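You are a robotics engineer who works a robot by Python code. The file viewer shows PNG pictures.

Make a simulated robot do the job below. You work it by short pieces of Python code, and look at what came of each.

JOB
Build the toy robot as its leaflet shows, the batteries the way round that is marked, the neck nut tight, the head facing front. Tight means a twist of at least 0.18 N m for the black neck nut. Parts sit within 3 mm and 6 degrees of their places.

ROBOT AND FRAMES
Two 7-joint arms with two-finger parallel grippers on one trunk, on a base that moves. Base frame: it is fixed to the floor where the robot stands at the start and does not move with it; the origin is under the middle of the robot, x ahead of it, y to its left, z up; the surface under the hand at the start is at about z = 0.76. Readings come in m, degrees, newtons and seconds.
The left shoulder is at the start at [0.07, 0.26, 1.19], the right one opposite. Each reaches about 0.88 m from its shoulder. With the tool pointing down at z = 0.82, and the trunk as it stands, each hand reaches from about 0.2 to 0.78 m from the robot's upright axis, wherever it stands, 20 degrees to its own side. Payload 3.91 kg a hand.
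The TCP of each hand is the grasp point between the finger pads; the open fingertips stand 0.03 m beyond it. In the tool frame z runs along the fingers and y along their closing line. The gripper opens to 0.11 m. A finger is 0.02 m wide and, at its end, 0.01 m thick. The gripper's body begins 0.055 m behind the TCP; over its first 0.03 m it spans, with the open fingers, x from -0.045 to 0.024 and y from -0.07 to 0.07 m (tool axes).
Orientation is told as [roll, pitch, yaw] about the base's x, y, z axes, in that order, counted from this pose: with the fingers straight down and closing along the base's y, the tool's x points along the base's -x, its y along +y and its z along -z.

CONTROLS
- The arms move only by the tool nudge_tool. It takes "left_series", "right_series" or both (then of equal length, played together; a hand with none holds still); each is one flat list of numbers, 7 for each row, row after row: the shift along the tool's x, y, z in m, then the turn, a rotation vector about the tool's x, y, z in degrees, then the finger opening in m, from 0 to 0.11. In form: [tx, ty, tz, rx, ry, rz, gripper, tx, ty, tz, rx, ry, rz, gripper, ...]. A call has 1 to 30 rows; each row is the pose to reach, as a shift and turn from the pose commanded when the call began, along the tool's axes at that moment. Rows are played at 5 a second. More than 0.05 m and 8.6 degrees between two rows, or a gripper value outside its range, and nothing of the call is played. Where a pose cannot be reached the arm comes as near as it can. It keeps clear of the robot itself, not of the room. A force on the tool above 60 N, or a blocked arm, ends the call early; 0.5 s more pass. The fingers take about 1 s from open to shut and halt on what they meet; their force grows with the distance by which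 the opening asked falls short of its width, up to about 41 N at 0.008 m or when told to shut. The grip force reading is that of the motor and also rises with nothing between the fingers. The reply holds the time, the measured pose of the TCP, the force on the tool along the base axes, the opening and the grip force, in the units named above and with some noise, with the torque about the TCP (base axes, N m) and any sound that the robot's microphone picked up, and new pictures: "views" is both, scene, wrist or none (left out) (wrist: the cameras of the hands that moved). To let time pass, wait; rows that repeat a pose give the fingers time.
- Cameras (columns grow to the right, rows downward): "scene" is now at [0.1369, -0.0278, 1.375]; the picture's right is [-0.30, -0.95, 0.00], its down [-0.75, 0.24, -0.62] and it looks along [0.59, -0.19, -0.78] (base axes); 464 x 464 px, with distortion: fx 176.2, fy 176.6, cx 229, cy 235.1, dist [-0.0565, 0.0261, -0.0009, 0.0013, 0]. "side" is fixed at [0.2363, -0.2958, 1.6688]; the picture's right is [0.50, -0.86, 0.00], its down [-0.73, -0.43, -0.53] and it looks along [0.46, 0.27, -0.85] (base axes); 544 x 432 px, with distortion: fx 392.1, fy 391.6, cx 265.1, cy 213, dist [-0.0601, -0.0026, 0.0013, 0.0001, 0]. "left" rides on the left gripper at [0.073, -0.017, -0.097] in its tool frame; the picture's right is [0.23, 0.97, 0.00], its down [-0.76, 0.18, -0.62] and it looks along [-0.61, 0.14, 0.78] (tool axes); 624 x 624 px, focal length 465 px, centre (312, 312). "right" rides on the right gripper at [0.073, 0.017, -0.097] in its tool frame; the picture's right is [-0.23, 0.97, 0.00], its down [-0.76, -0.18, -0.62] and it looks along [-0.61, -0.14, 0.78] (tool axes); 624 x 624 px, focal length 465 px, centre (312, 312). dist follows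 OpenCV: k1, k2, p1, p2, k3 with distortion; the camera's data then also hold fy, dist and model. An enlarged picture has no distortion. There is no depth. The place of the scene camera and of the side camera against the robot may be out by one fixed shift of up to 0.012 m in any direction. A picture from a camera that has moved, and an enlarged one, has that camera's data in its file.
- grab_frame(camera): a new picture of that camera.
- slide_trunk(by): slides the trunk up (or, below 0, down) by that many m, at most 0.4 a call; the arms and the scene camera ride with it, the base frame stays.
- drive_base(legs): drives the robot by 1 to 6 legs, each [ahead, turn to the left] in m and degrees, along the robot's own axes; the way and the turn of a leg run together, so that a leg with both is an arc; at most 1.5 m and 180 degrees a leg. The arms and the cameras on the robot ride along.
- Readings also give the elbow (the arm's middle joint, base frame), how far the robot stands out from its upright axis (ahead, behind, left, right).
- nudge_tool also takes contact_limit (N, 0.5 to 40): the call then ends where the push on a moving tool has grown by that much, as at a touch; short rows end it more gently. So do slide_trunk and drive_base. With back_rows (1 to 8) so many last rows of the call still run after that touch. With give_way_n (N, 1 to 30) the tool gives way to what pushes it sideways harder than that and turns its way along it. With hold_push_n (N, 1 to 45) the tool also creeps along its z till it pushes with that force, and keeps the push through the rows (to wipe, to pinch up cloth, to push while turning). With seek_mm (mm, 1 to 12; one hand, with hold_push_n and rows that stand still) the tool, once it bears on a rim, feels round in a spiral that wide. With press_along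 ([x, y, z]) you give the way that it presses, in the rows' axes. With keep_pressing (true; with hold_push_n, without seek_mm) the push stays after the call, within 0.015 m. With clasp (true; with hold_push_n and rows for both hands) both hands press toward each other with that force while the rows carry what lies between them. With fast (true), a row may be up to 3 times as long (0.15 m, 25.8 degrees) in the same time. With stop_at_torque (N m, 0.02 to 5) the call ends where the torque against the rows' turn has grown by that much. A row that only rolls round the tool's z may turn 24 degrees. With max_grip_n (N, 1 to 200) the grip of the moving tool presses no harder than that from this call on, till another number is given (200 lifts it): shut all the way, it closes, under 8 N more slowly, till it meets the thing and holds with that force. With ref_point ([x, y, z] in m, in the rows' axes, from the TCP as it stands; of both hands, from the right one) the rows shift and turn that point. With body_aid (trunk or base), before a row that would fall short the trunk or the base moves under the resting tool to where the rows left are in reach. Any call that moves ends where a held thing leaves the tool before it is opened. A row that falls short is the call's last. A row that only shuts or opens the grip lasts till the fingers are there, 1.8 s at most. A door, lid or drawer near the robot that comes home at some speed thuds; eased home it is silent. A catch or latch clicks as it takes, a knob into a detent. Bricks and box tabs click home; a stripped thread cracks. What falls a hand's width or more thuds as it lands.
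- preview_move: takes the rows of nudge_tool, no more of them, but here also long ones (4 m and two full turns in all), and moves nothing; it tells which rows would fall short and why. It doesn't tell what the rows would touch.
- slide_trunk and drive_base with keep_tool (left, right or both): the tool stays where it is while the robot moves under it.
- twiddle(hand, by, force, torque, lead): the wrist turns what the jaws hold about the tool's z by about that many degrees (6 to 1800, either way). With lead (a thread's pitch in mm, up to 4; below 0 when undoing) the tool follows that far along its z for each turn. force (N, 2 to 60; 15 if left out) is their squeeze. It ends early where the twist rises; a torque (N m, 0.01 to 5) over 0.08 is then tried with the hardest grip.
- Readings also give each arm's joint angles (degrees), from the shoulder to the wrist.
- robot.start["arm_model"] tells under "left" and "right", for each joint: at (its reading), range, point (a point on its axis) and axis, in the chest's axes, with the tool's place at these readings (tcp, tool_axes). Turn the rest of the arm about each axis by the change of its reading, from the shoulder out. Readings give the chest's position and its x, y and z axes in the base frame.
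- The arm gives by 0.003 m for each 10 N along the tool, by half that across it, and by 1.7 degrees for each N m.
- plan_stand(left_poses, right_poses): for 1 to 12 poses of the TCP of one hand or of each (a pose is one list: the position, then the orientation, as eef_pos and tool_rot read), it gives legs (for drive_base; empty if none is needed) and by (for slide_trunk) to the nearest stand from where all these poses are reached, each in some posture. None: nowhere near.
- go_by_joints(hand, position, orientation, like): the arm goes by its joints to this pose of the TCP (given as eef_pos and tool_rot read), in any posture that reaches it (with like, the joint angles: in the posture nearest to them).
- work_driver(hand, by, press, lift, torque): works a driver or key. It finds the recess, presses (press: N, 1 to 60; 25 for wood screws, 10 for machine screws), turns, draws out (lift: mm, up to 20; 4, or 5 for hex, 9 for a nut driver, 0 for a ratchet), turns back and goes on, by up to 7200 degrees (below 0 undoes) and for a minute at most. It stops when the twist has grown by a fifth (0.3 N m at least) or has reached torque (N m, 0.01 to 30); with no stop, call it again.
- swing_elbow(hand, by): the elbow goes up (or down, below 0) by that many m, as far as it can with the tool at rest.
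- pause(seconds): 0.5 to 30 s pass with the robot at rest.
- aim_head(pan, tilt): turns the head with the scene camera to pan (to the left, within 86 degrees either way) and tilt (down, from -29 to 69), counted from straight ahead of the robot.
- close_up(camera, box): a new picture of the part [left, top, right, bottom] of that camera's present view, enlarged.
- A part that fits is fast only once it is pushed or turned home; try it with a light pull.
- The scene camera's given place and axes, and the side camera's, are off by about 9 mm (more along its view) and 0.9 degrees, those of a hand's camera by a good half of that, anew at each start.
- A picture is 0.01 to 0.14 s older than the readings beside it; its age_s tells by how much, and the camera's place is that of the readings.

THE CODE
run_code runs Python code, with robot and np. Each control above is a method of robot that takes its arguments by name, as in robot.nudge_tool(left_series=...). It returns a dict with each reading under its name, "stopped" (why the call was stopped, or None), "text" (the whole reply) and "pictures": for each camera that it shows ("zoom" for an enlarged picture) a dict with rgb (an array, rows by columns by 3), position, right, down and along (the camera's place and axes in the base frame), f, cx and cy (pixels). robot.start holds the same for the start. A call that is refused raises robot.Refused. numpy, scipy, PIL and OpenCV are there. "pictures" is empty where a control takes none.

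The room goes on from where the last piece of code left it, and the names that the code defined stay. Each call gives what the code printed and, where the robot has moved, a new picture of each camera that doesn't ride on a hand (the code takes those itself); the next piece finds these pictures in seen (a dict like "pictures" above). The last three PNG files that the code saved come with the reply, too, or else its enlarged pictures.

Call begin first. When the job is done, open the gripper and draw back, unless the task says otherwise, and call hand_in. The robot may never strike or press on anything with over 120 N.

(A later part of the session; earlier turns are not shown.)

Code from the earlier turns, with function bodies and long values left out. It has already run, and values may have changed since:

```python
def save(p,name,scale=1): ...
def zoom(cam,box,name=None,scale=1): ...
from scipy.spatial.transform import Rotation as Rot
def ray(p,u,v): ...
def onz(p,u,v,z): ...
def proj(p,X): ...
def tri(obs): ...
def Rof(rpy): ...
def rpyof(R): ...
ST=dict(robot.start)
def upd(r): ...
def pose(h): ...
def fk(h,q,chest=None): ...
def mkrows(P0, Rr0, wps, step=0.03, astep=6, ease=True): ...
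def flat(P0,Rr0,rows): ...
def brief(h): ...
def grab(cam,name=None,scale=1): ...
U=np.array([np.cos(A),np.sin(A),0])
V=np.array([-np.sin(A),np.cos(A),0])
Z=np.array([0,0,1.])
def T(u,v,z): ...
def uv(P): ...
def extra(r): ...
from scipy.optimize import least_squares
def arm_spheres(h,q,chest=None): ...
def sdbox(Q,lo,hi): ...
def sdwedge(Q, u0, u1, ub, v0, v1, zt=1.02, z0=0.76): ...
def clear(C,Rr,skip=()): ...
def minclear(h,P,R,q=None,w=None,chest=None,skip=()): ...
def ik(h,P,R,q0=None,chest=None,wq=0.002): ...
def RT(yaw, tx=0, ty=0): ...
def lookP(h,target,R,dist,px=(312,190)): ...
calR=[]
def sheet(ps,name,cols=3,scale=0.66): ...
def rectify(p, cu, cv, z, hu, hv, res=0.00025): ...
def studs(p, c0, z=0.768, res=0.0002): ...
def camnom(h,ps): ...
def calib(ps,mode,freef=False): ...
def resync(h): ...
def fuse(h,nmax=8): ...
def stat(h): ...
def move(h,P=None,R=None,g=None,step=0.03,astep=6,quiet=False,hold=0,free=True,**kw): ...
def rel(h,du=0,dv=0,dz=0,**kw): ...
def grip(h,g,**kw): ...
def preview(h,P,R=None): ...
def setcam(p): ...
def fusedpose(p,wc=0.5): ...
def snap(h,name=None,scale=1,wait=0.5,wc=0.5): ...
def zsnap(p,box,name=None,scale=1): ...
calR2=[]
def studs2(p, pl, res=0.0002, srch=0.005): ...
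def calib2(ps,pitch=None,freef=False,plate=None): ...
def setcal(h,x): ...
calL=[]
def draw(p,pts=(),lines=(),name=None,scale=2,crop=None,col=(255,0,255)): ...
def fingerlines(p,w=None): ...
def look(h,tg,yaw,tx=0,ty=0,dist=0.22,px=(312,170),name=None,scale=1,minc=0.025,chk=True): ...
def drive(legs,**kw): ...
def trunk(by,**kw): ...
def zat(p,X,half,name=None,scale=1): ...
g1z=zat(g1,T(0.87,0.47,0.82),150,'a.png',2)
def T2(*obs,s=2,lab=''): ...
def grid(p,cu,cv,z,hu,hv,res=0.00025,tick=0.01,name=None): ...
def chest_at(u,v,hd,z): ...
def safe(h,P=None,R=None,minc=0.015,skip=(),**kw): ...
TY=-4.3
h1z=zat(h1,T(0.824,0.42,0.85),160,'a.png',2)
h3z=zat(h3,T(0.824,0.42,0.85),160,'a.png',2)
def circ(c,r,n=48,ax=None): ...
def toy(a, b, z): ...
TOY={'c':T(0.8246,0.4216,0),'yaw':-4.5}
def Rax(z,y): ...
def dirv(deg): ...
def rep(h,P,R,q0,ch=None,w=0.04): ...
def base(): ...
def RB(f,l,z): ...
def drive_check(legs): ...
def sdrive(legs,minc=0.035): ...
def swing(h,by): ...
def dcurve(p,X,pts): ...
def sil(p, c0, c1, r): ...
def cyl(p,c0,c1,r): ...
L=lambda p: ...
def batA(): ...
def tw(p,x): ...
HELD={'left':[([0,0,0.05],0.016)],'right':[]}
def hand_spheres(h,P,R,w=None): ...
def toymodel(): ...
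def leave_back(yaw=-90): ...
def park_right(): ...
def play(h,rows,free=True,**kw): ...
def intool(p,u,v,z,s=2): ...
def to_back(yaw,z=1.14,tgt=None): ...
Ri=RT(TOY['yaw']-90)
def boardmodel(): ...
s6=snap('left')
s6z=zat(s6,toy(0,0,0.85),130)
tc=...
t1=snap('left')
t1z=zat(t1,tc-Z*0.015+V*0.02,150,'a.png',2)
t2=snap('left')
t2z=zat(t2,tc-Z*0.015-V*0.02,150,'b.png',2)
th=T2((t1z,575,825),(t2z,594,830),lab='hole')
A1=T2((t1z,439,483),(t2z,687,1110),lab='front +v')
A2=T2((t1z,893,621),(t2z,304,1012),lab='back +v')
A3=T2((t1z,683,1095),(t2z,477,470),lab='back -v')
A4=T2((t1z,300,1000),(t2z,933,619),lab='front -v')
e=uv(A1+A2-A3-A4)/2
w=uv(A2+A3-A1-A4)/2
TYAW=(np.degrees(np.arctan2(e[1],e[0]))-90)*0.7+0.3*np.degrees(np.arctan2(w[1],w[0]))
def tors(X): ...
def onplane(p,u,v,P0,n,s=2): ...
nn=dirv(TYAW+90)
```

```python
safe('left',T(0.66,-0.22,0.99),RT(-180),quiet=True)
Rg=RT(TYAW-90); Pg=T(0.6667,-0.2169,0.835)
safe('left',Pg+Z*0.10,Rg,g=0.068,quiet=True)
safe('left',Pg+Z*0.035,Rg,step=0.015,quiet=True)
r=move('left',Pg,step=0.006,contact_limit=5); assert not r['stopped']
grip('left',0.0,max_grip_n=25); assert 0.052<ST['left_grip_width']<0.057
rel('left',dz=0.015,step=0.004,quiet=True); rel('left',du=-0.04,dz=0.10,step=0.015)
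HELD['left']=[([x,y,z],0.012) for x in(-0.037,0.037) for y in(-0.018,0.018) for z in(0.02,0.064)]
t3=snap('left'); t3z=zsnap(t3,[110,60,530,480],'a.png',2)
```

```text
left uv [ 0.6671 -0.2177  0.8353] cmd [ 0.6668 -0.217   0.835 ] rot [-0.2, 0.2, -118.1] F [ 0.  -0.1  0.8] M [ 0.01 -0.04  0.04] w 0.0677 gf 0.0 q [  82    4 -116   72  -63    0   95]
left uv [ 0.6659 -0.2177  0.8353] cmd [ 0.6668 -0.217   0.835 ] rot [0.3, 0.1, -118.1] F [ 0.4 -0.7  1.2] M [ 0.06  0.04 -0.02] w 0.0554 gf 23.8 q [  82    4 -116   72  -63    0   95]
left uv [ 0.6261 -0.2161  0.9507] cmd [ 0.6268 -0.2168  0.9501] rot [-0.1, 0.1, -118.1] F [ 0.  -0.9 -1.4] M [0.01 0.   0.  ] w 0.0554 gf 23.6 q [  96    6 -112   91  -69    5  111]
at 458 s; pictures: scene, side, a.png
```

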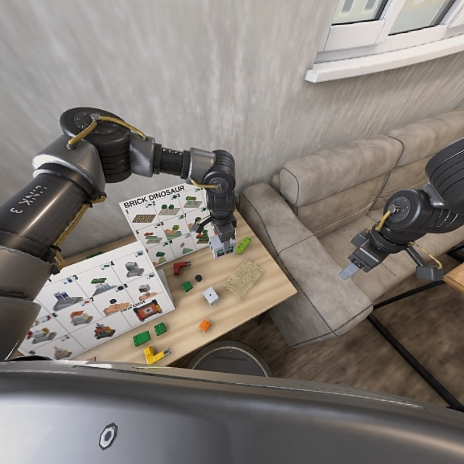

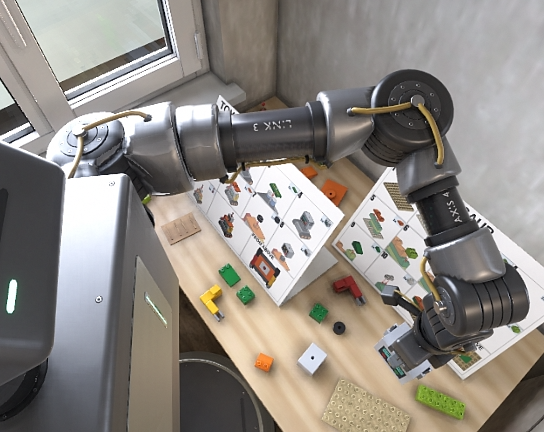

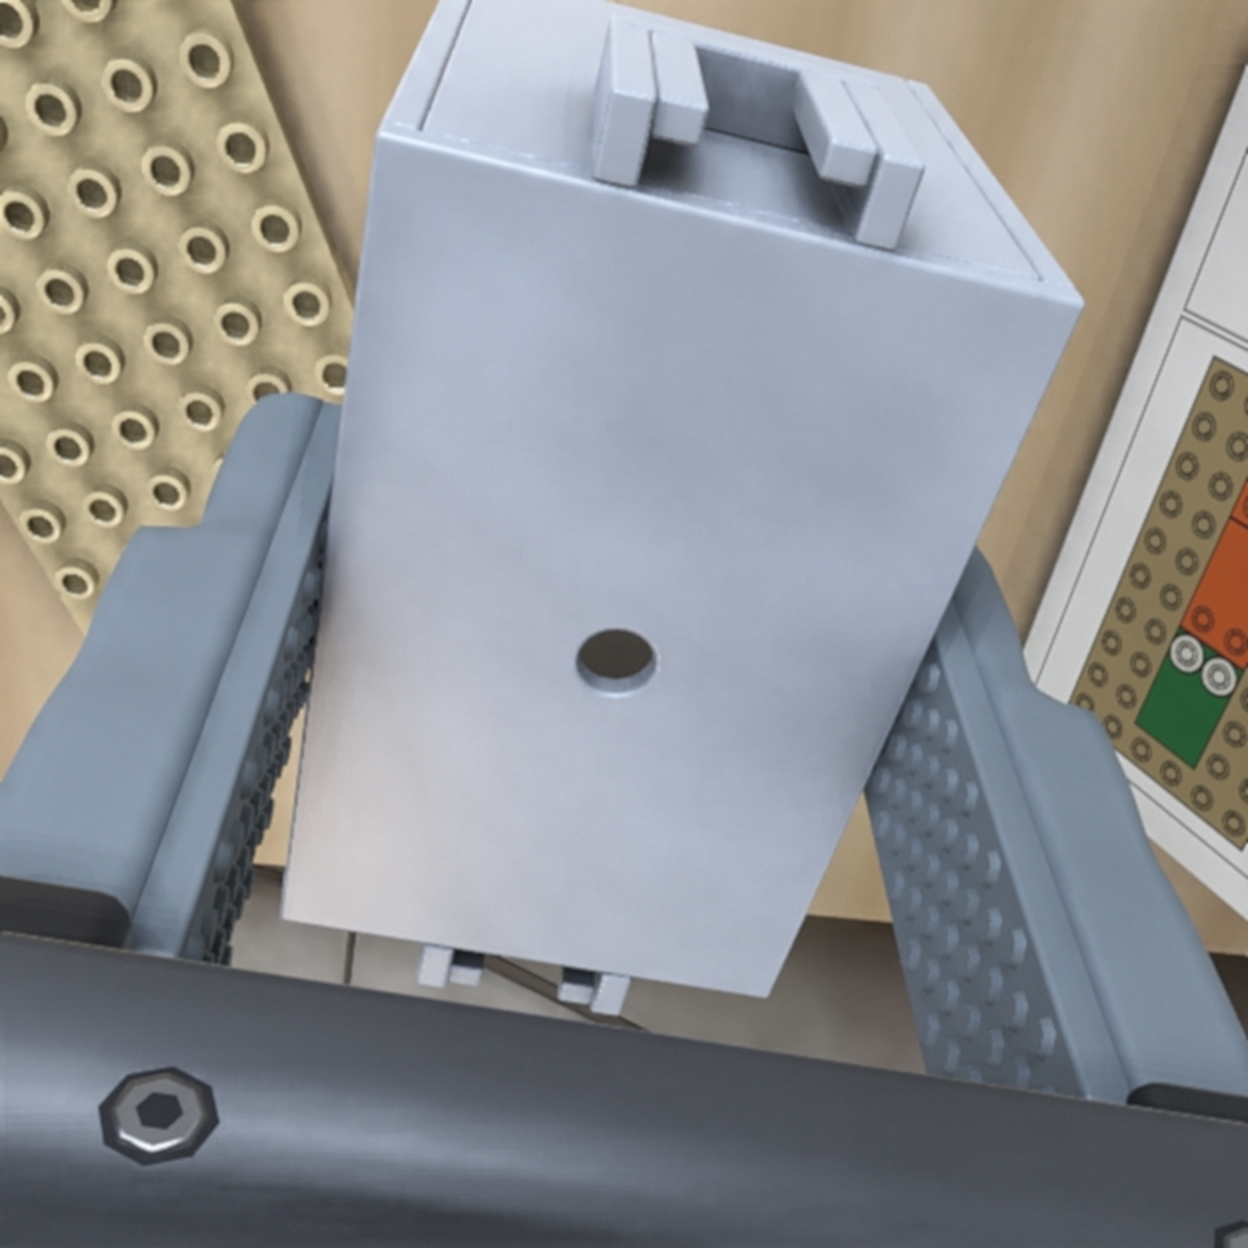

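```python
def fit_tool(p,model,px,x0,s=2,prior=None):
    model=np.array(model);px=np.array(px)/s
    def f(x):
        X=(Rot.from_rotvec(x[3:]).apply(model)+x[:3])@p['Rf'].T+p['Pf']; r=(proj(p,X)-px).ravel()
        return r if prior is None else np.r_[r,(x-x0)/prior]
    so=least_squares(f,x0,x_scale=1e-3); print('t',so.x[:3]*1000,'r',np.degrees(so.x[3:]),'res',np.abs(so.fun[:px.size]).max()); return so.x
xT=fit_tool(t3z,[(0.0415,-0.0277,0),(0.0415,0.0277,0),(-0.0415,0.0277,0),(-0.0415,-0.0277,0),(0,0,0)],[(376,136),(1084,303),(768,997),(282,918),(616,661)],np.array([0,0,0.005,0,0,0.]))
safe('left',RB(0.43,0.10,1.10),RT(-120),step=0.02,astep=5,quiet=True)
sdrive([[0,31.5]])
def to_back(yaw,z=1.14,zc=1.09):
    safe('left',RB(0.43,0.13,zc),RT(-100),step=0.02,astep=5,quiet=True)
    trunk(1.325-ST['chest position'][2])
    sdrive([[0.278-base()[0],0]])
    upd(robot.aim_head(pan=25,tilt=50))
    if yaw<-180: safe('left',T(0.83,0.36,z),RT(-150),step=0.02,astep=5,quiet=True)
    safe('left',T(0.826,0.40,z),RT(yaw),step=0.02,astep=5,quiet=True)
to_back(TOY['yaw']-90,z=1.15,zc=1.115)
safe('left',toy(0,0,0.995),Ri,step=0.02)
t4=snap('left'); draw(t4,lines=toymodel()[4:],name='a.png',scale=2,crop=(100,0,560,480));
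```

```text
t [ 1.1796 -0.1459  5.8616] r [-0.2146 -0.0945 -0.2554] res 0.590602070625323
{'lefthand': (0.069, 'toyleaf'), 'leftarm': (0.24, 'back'), 'righthand': (0.266, 'table'), 'rightarm': (0.384, 'toyleaf')} -> 0.158 0.004 0.1
None  base uv [ 0.1644 -0.0011] head 0.0
None  [0.1501, -0.0601, 1.3271] [-0.836, 0.104]
{'lefthand': (0.066, 'toyleaf'), 'leftarm': (0.218, 'wall'), 'righthand': (0.224, 'dinoleaf'), 'rightarm': (0.279, 'back')} -> 0.278 -0.001 -0.1
None  base uv [0.2747 0.0039] head 0.0
left uv [0.8221 0.4214 0.9939] cmd [0.8238 0.4215 0.9946] rot [-0.2, -0.1, -116.2] F [-0.4  0.1 -1.4] M [-0.   -0.02 -0.01] w 0.0554 gf 23.6 q [  98   45 -123   85  -64    8   36]
   planned clearance (0.049, 'hand toyleaf') now hand toyleaf 0.048 arm wall 0.108
at 474 s; pictures: scene, side, a.png
```

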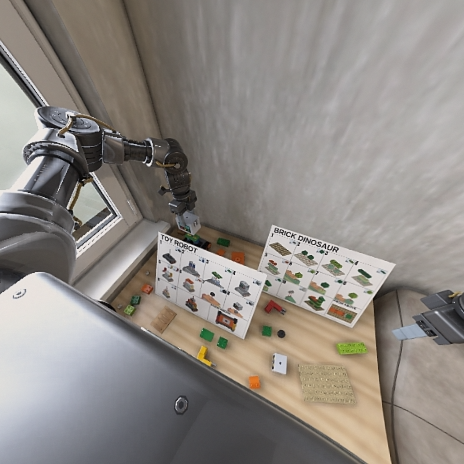

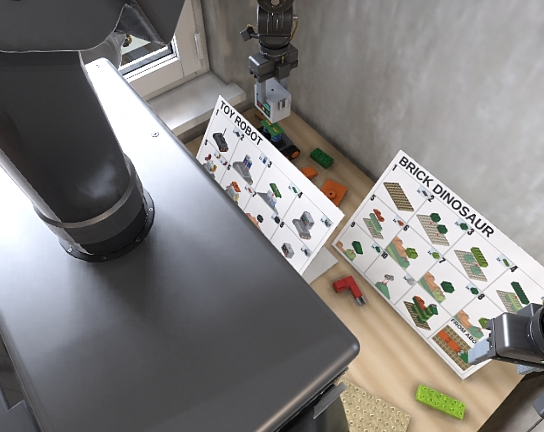

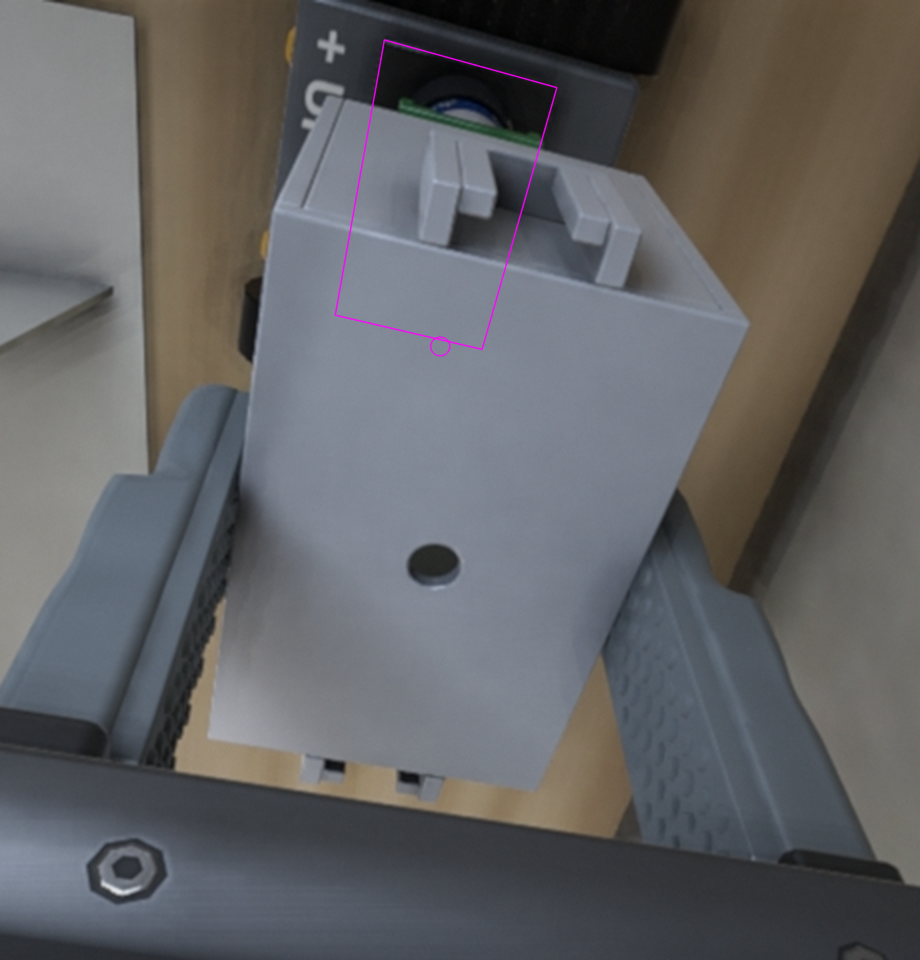

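```python
off=np.array([0.0012,-0.0001,0]); Rt=Ri@Rot.from_rotvec([0,0,0.25],degrees=True).as_matrix()
move('left',toy(0,0,0.945)-Rt@off,Rt,step=0.01)
r=move('left',toy(0,0,0.921)-Rt@off,Rt,step=0.003,contact_limit=3); assert not r['stopped']
t5=snap('left'); print(uv(t5['Pf']+t5['Rf']@off)-uv(toy(0,0,0)))
r=move('left',toy(0,0,0.906)-Rt@off,Rt,step=0.001,contact_limit=3)
t6=snap('left'); t6z=zat(t6,toy(0,0,0.90),50,'a.png',1); draw(t6,lines=toymodel()[4:],name='b.png',scale=2,crop=(100,0,560,480));
```

```text
left uv [0.825  0.4194 0.9445] cmd [0.8247 0.4201 0.9449] rot [0.1, 0.2, -116.6] F [-0.5  1.  -1.3] M [-0.01 -0.    0.  ] w 0.0554 gf 22.9 q [  92   43 -123   81  -59    6   34]
left uv [0.8249 0.4206 0.9215] cmd [0.8247 0.4204 0.9211] rot [0.2, 0.2, -116.6] F [-0.4 -0.4 -0.4] M [0.01 0.02 0.03] w 0.0554 gf 24.1 q [  89   43 -123   78  -57    5   33]
[0.0003 0.0001 0.9205]
left uv [0.8255 0.4207 0.9064] cmd [0.8248 0.4204 0.9061] rot [-0.3, 0.0, -116.7] F [-0.3  0.1 -1.2] M [ 0.01 -0.02  0.  ] w 0.0554 gf 23.7 q [  87   42 -123   76  -56    6   32]
at 482 s; pictures: scene, side, a.png, b.png
```

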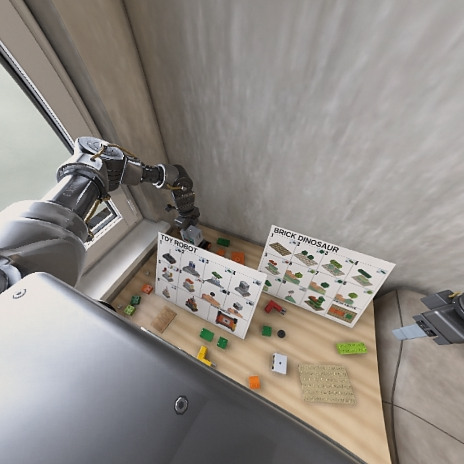

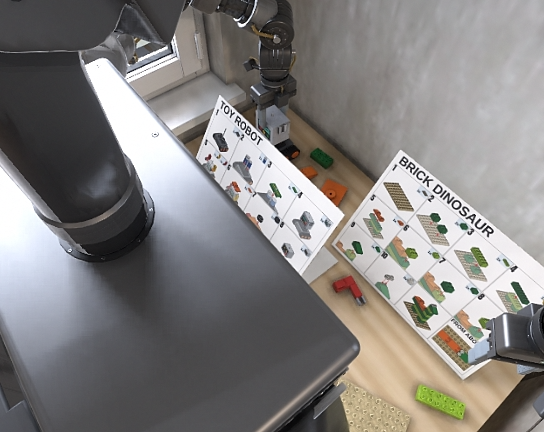

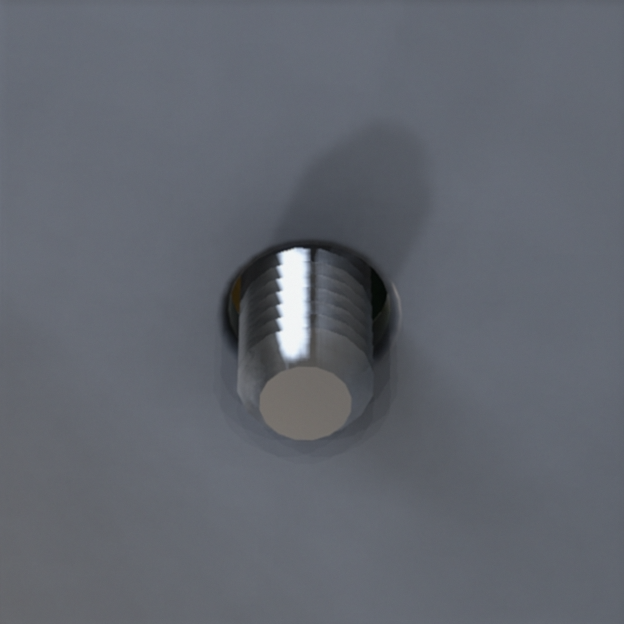

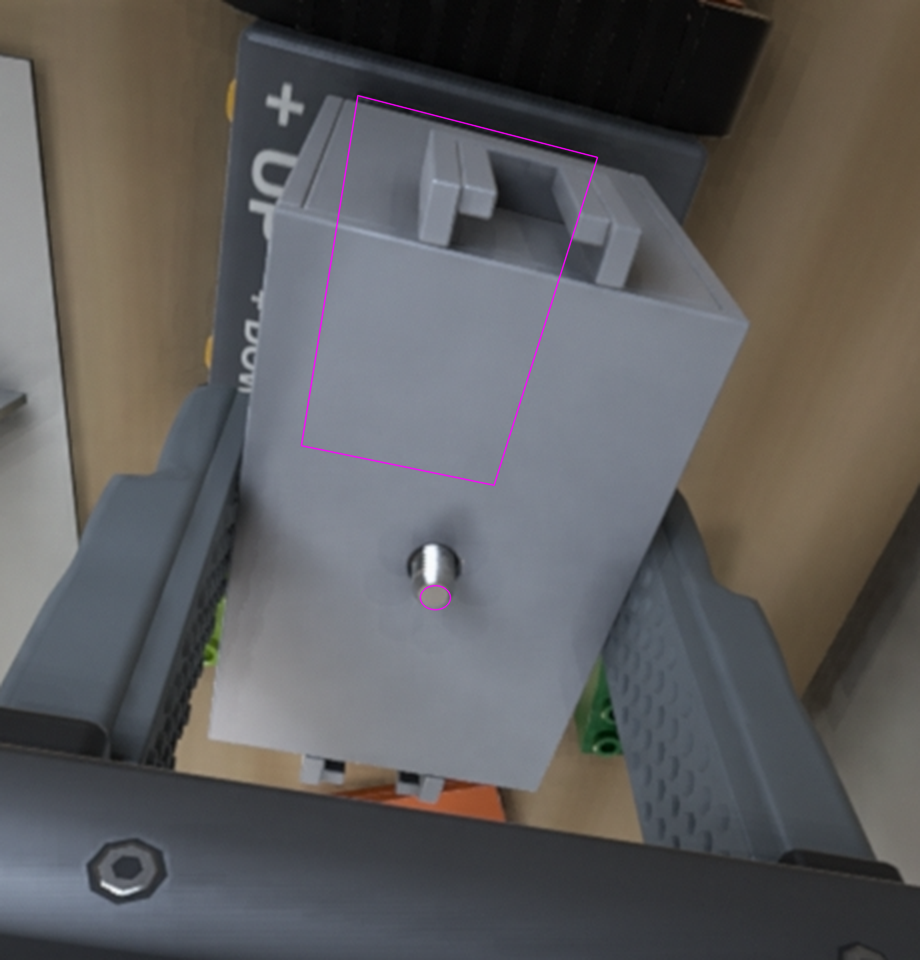

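```python
rel('left',du=-0.0002,quiet=True)
r=rel('left',dz=-0.022,step=0.003,contact_limit=3); assert not r['stopped']
r=rel('left',dz=-0.016,step=0.001,contact_limit=5)
t7=snap('left'); draw(t7,name='a.png',scale=2,crop=(100,0,560,480)); zoom('side',[250,95,310,165],'b.png',1.5); print(uv(t7['Pf']))
```

```text
left uv [0.826  0.4219 0.8828] cmd [0.8248 0.4206 0.8839] rot [-0.4, -0.1, -116.8] F [ 0.6  0.8 -0.2] M [ 0.01  0.   -0.03] w 0.0554 gf 23.4 q [  84   40 -123   73  -54    6   31]
  >> stopped in row 12 (left hand): the force on the tool changed by as much as was asked; the commanded pose now lies on the row's line, as far along as the tool got
left uv [0.8244 0.4192 0.8763] cmd [0.8248 0.4206 0.8763] rot [0.0, 0.2, -116.7] F [ 0.2 -0.5 -1.6] M [ 0.01  0.   -0.02] w 0.0554 gf 23.6 q [  83   40 -123   72  -53    5   31]
[0.8246 0.4201 0.8763]
at 487 s; pictures: scene, side, a.png, b.png
```

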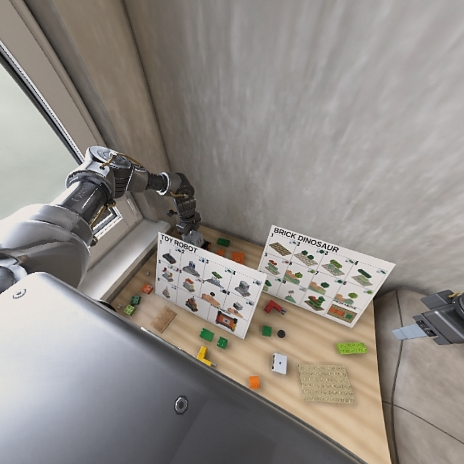

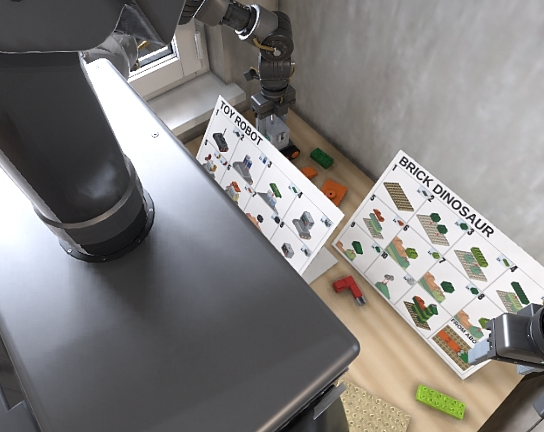

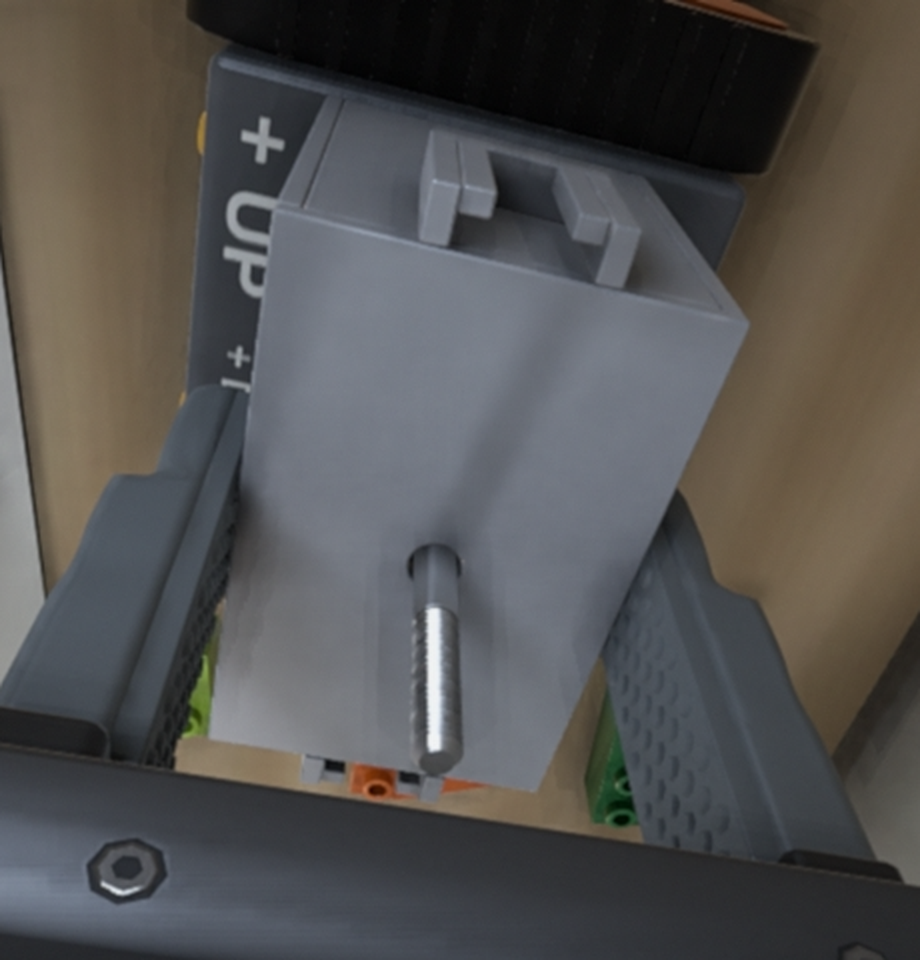

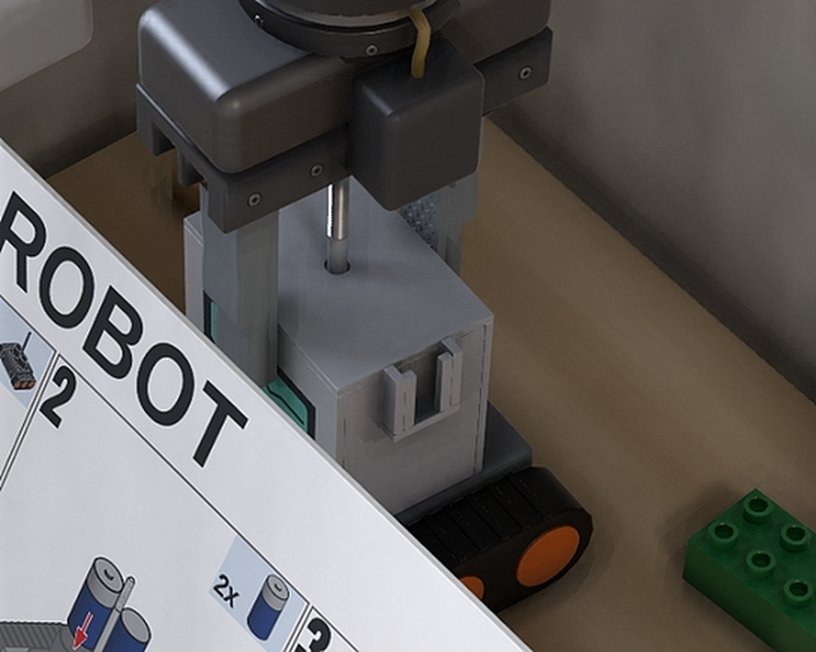

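```python
T2((h1z,409,163),(h3z,808,720),lab='deck (plus sign)');T2((h1z,369,457),(h3z,885,492),lab='deck (plus sign)')
grip('left',0.075); HELD['left']=[]
rel('left',dz=0.075,step=0.012,quiet=True)
safe('left',toy(0,0.04,0.955),Ri,quiet=True); u1=snap('left'); u1z=zat(u1,toy(0,0.015,0.86),150,'a.png',2)
safe('left',T(0.835,0.40,1.08),quiet=True);safe('left',T(0.835,0.39,1.08),RT(TY-180),quiet=True);safe('left',T(0.835,0.39,1.08),RT(TOY['yaw']-270),quiet=True)
safe('left',toy(0,-0.04,0.955),quiet=True); u2=snap('left'); u2z=zat(u2,toy(0,-0.015,0.86),150,'b.png',2)
```

```text
deck (plus sign) [0.79   0.457  0.8021] [0.1 0.1]
deck (plus sign) [0.7869 0.418  0.8024] [0. 0.]
left uv [0.8245 0.4191 0.8761] cmd [0.8248 0.4206 0.8763] rot [0.0, 0.2, -116.7] F [0.1 0.3 0.5] M [ 0.02  0.03 -0.02] w 0.0745 gf 0.1 q [  83   40 -123   72  -53    5   31]
at 502 s; pictures: scene, side, a.png, b.png
```

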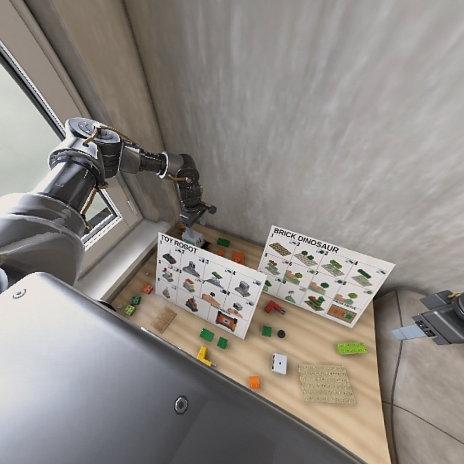

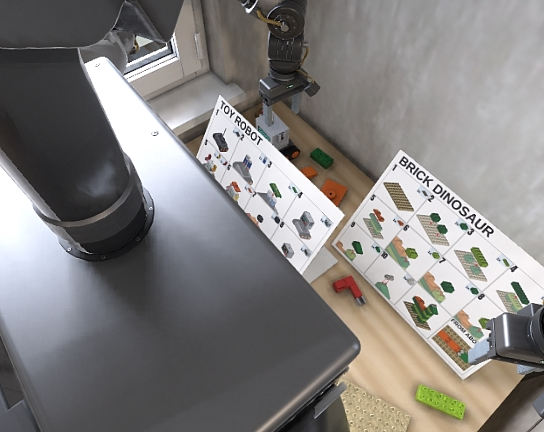

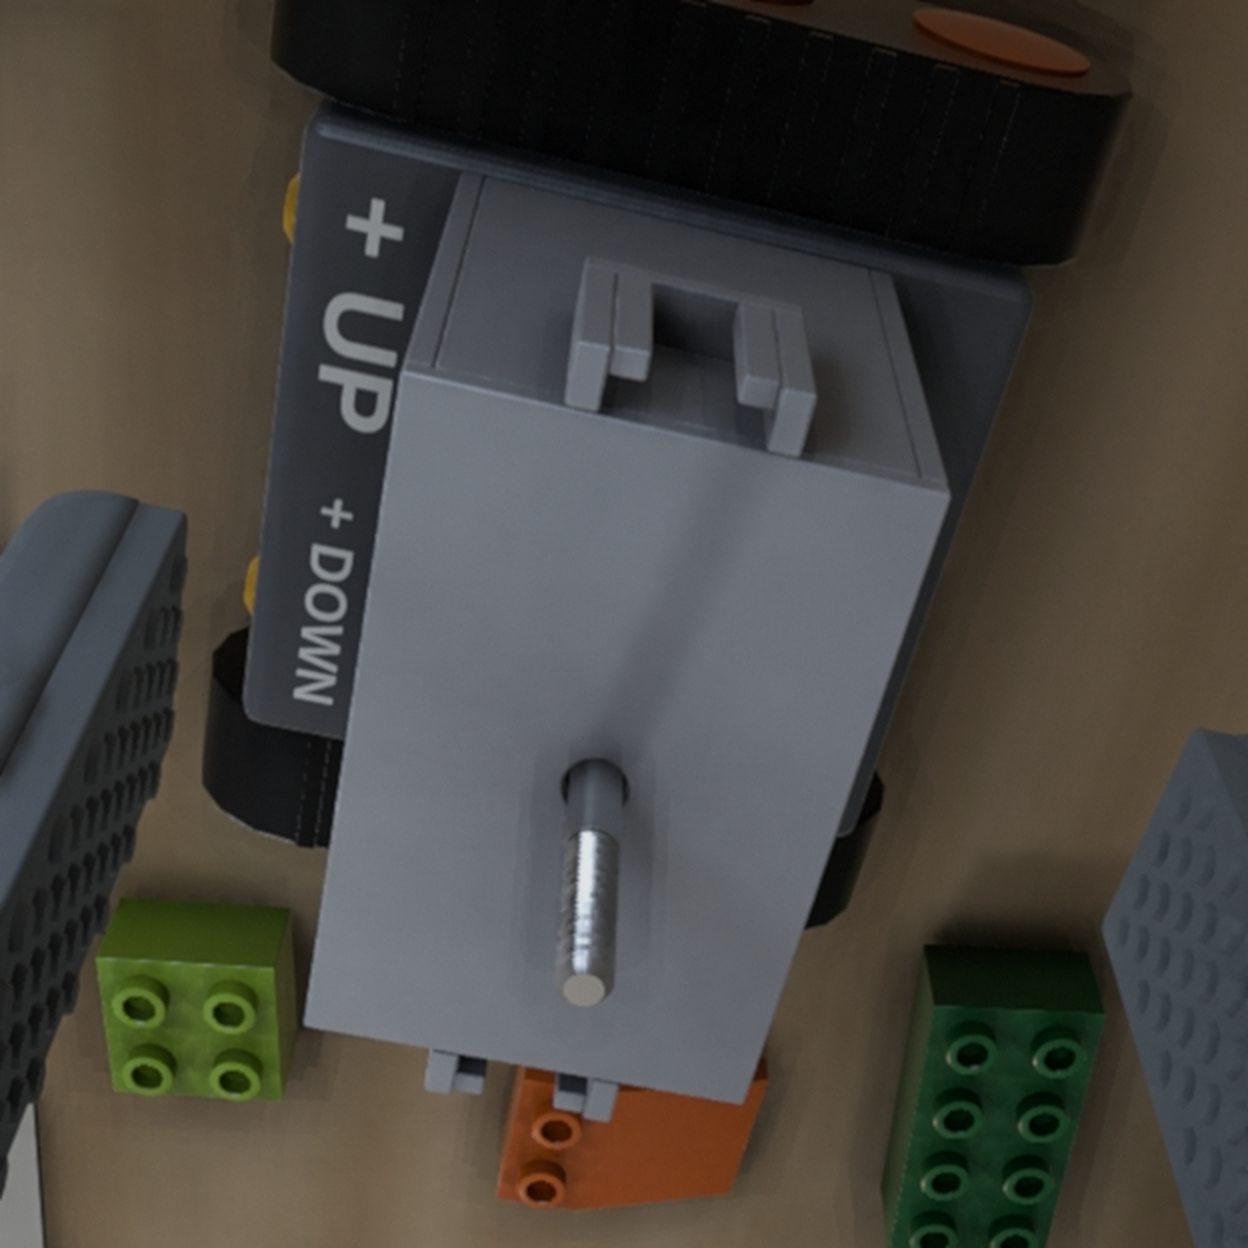

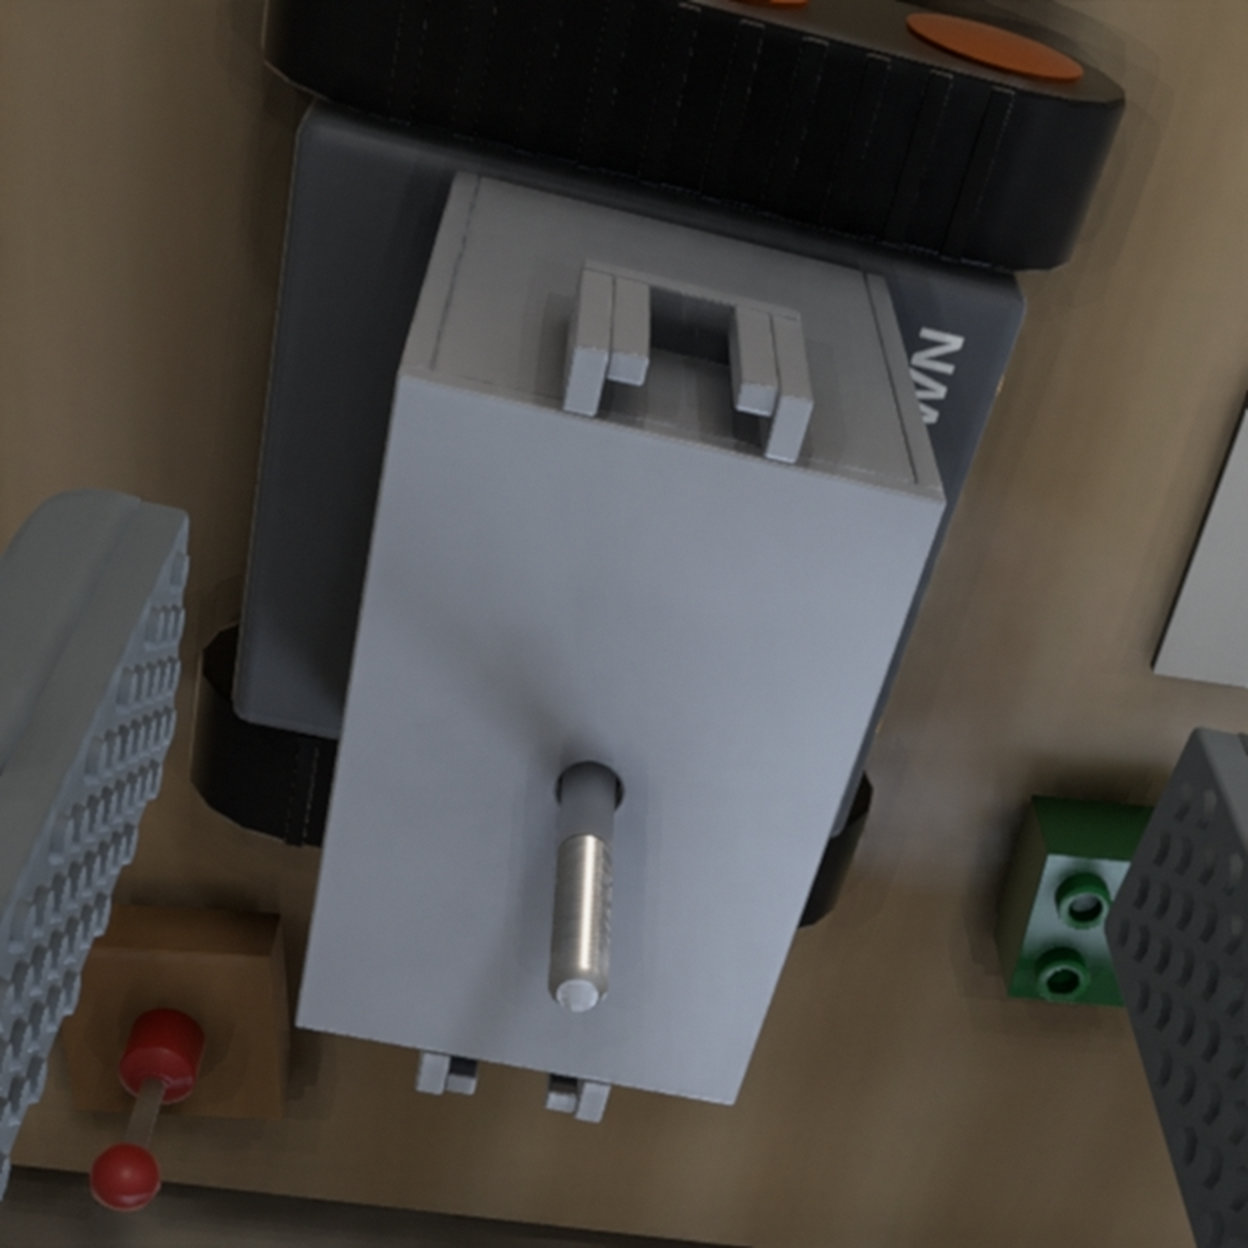

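```python
A1=T2((u1z,401,376),(u2z,733,1105),lab='front +v');A2=T2((u1z,951,495),(u2z,297,1027),lab='back +v');A3=T2((u1z,743,1103),(u2z,397,377),lab='back -v');A4=T2((u1z,305,1026),(u2z,946,505),lab='front -v')
e=uv(A1+A2-A3-A4)/2; w=uv(A2+A3-A1-A4)/2; print(np.linalg.norm(e),np.degrees(np.arctan2(e[1],e[0]))-90,np.linalg.norm(w),np.degrees(np.arctan2(w[1],w[0])),uv(A1+A2+A3+A4)/4)
T2((u1z,585,990),(u2z,577,995),lab='tip'); T2((g1z,961,749),(h3z,162,1109),(u2z,125,1177),lab='ant ball')
leave_back()
sdrive([[-0.195,0]])
safe('left',RB(0.37,0.17,1.04),RT(-80),quiet=True)
swing('left',0.05)
sdrive([[0,22]])
trunk(-0.07)
upd(robot.aim_head(pan=-10,tilt=55))
safe('right',T(0.45,0.05,0.98),RT(90),g=0.07,quiet=True)
safe('right',T(0.43,0.10,0.87),RT(90),quiet=True); a1=snap('right'); a1z=zat(a1,T(0.428,0.13,0.775),130,'a.png',2)
safe('right',T(0.43,0.13,0.93),RT(180),quiet=True)
safe('right',T(0.455,0.14,0.88),RT(180),quiet=True); a2=snap('right'); a2z=zat(a2,T(0.428,0.13,0.775),130,'b.png',2)
```

```text
front +v [0.8007 0.4652 0.8712] [0.3 0.3]
back +v [0.8559 0.4611 0.8709] [0.1 0.1]
back -v [0.8492 0.3784 0.871 ] [0.1 0.1]
front -v [0.7939 0.3829 0.8713] [0. 0.]
0.08281285296803739 -4.656707748643328 0.05537588864728408 -4.440042890693816 [0.8249 0.4219 0.8711]
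tip [0.825  0.4219 0.9078] [0. 0.]
ant ball [0.8899 0.5469 0.8133] [0.6 0.2 0.8]
{'lefthand': (0.086, 'toyleaf'), 'leftarm': (0.19, 'wall'), 'righthand': (0.244, 'dinoleaf'), 'rightarm': (0.304, 'back')} -> 0.079 0.004 0.0
None  base uv [ 0.0802 -0.0025] head 0.0
None  [111.5, 16.5, -127.9, 134.2, -53.5, -5.4, 118.6] [0.4942 0.3462 1.4477] [0.489, 0.284, 0.424, 0.602]
{'lefthand': (0.176, 'toyleaf'), 'leftarm': (0.108, 'handle'), 'righthand': (0.226, 'toyleaf'), 'rightarm': (0.315, 'toyleaf')} -> 0.08 -0.003 22.0
None  base uv [0.0771 0.0044] head 21.8
None  [0.0711, -0.0278, 1.2618] [-0.771, 0.169]
at 531 s; pictures: scene, side, a.png, b.png
```

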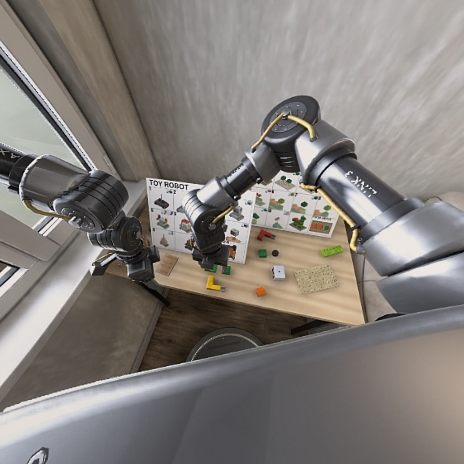

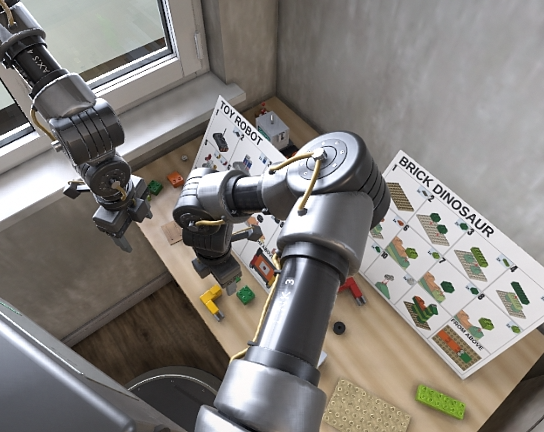

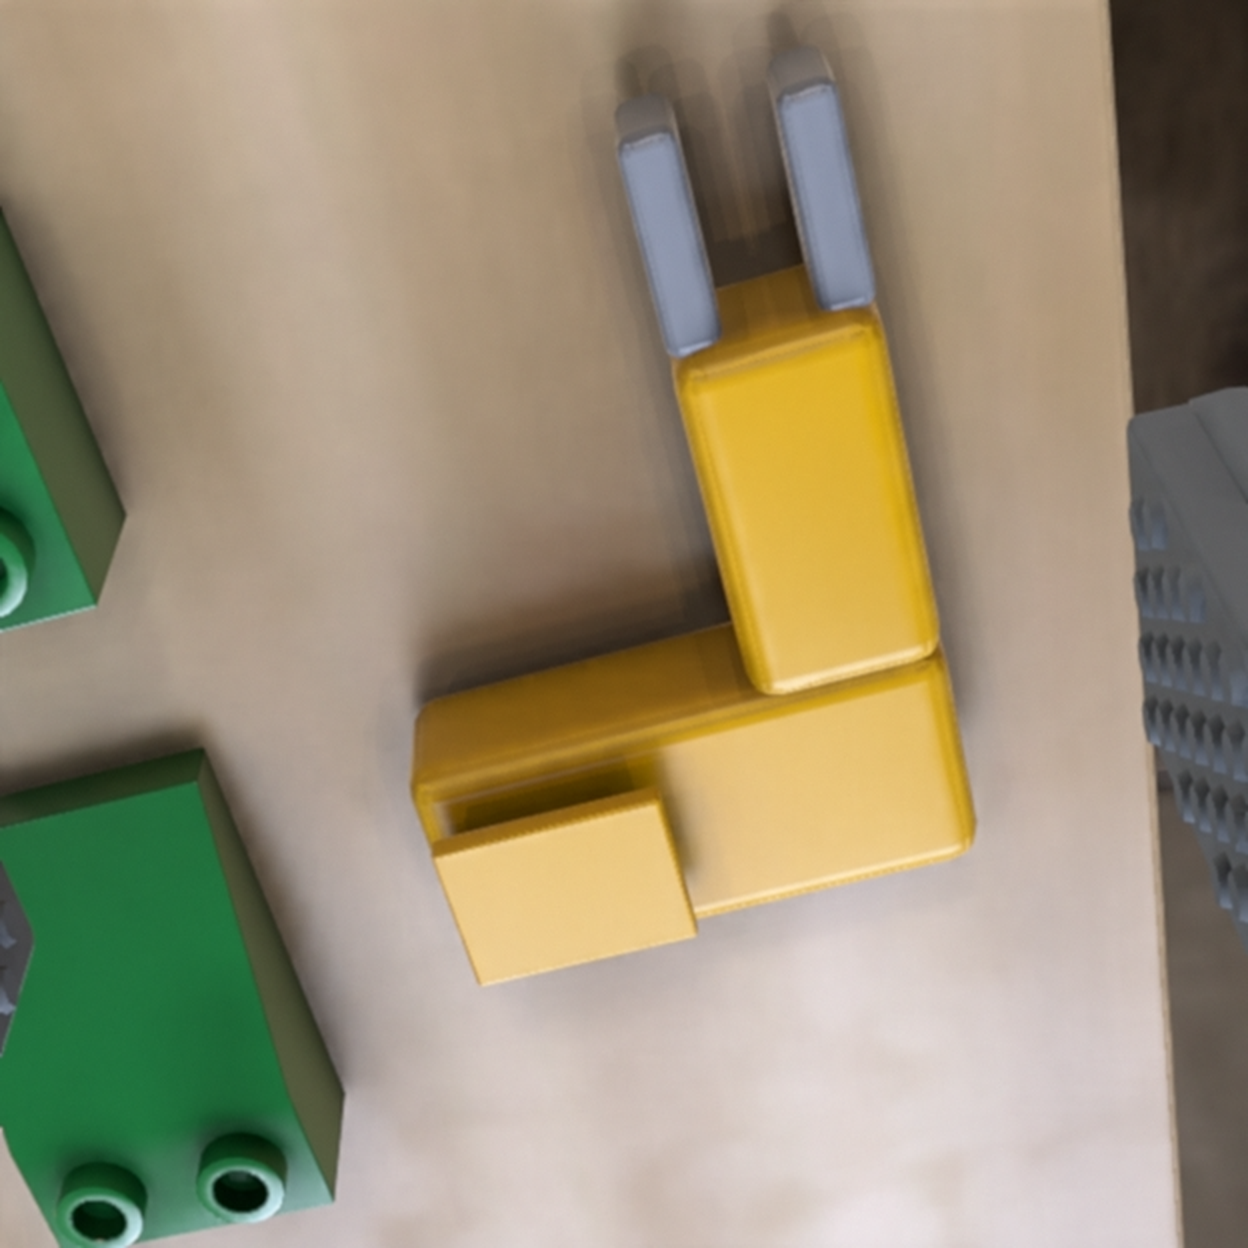

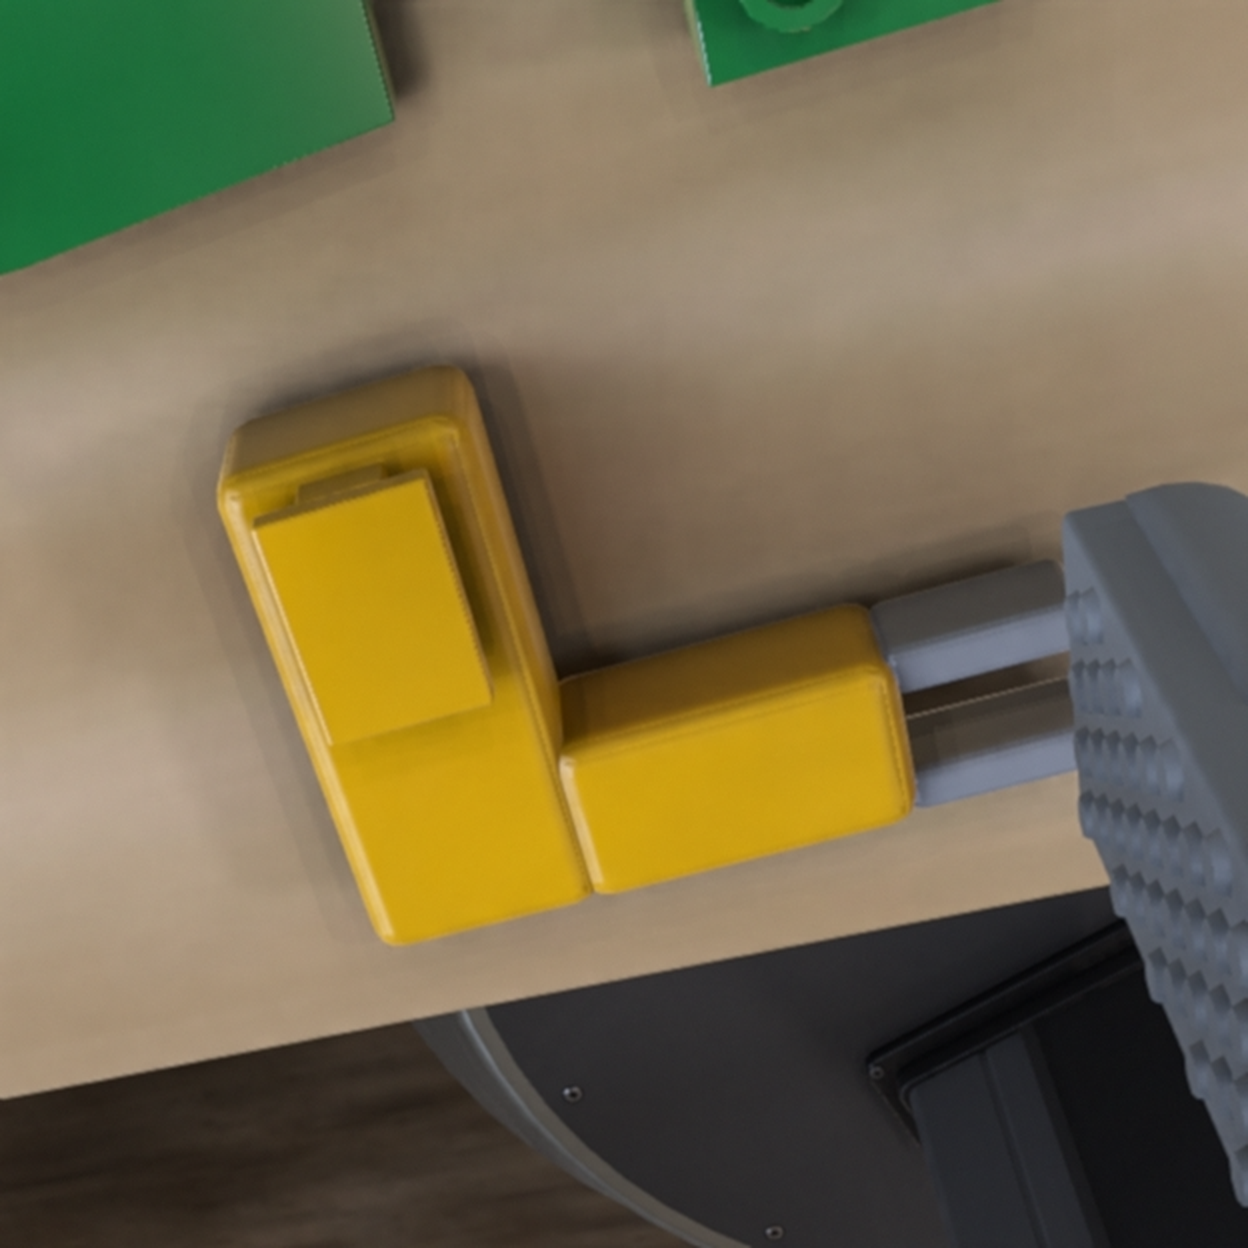

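```python
TOR={'c':T(0.8249,0.4219,0.8711),'yaw':-4.58}
SF=T2((a1z,436,858),(a2z,425,477),lab='SF');EF=T2((a1z,657,797),(a2z,492,704),lab='EF');EB=T2((a1z,696,936),(a2z,331,745),lab='EB');SB=T2((a1z,481,985),(a2z,255,526),lab='SB')
s_=(SF+SB-EF-EB)/2; f_=(SF+EF-SB-EB)/2; print(np.linalg.norm(s_),np.degrees(np.arctan2(s_@V,s_@U)),np.linalg.norm(f_),np.degrees(np.arctan2(f_@V,f_@U)),uv(SF+EF+EB+SB)/4)
# arm frame: origin at the middle of the tab's outer face; axes s (to the shoulder), f (along the forearm), t (out of the tab)
YA={'o':(SF+EF+EB+SB)/4,'s':dirv(1.6),'f':dirv(1.6-90),'t':Z}
def armpt(A,s,f,t): return A['o']+(A['s']*s+A['f']*f+A['t']*t)/1000
def inarm(A,X): d=X-A['o']; return np.array([d@A['s'],d@A['f'],d@A['t']])*1000
for lab,a,b in[('elbow back',(968,845),(395,942)),('crease low',(937,653),(592,893)),('wrist low',(873,322),(908,811)),('wrist up',(688,378),(878,676)),('crease up',(766,690),(566,762)),('shoulder front',(420,795),(448,425)),('shoulder front foot',(421,710),(460,368)),('stem front',(452,820),(381,468))]:
    X,e_=tri([(a1z,a[0]/2,a[1]/2),(a2z,b[0]/2,b[1]/2)]); print(lab,inarm(YA,X).round(1),np.round(np.array(e_)*1000,1))
def boxl(A,s0,s1,f0,f1,t0,t1):
    c=lambda i,j,k:armpt(A,(s0,s1)[i],(f0,f1)[j],(t0,t1)[k])
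    return [[c(0,0,k),c(1,0,k),c(1,1,k),c(0,1,k),c(0,0,k)] for k in(0,1)]+[[c(i,j,0),c(i,j,1)] for i in(0,1) for j in(0,1)]
AD=dict(tab=(-10,10,-7.9,7.9,-2.7,0),up=(-41,10.5,-11.5,11.5,-24.5,-7.2),fore=(-41,-21,11.5,44,-24.5,-7.2))
def armlines(A,keys=('tab','up','fore')): return sum([boxl(A,*AD[k]) for k in keys],[])
draw(a1z,lines=armlines(YA),name='a.png',scale=2,crop=(170,120,520,520));draw(a2z,lines=armlines(YA),name='b.png',scale=2.5,crop=(80,160,500,500));
```

```text
SF [0.4494 0.144  0.785 ] [0.4 0.4]
EF [0.4278 0.1428 0.7849] [0.1 0.1]
EB [0.4273 0.1582 0.7854] [0.2 0.2]
SB [0.4487 0.1592 0.7851] [0.3 0.3]
0.021567569119481513 2.9572567306855313 0.015331075866168073 -87.71479760314205 [0.4383 0.151  0.7851]
elbow back [-37.7  -9.2  -7.6] [0.2 0.2]
crease low [-37.9  11.4  -8.7] [0.1 0.1]
wrist low [-37.   43.3  -8.7] [0.3 0.3]
wrist up [-21.3  42.6  -8.1] [0.1 0.1]
crease up [-22.1  12.4  -7.4] [0.1 0.1]
shoulder front [12.   9.7 -7.9] [0.4 0.4]
shoulder front foot [ 12.   10.9 -22. ] [0.2 0.2]
stem front [  9.7   3.5 -10.6] [0.8 0.8]
at 531 s; pictures: a.png, b.png
```

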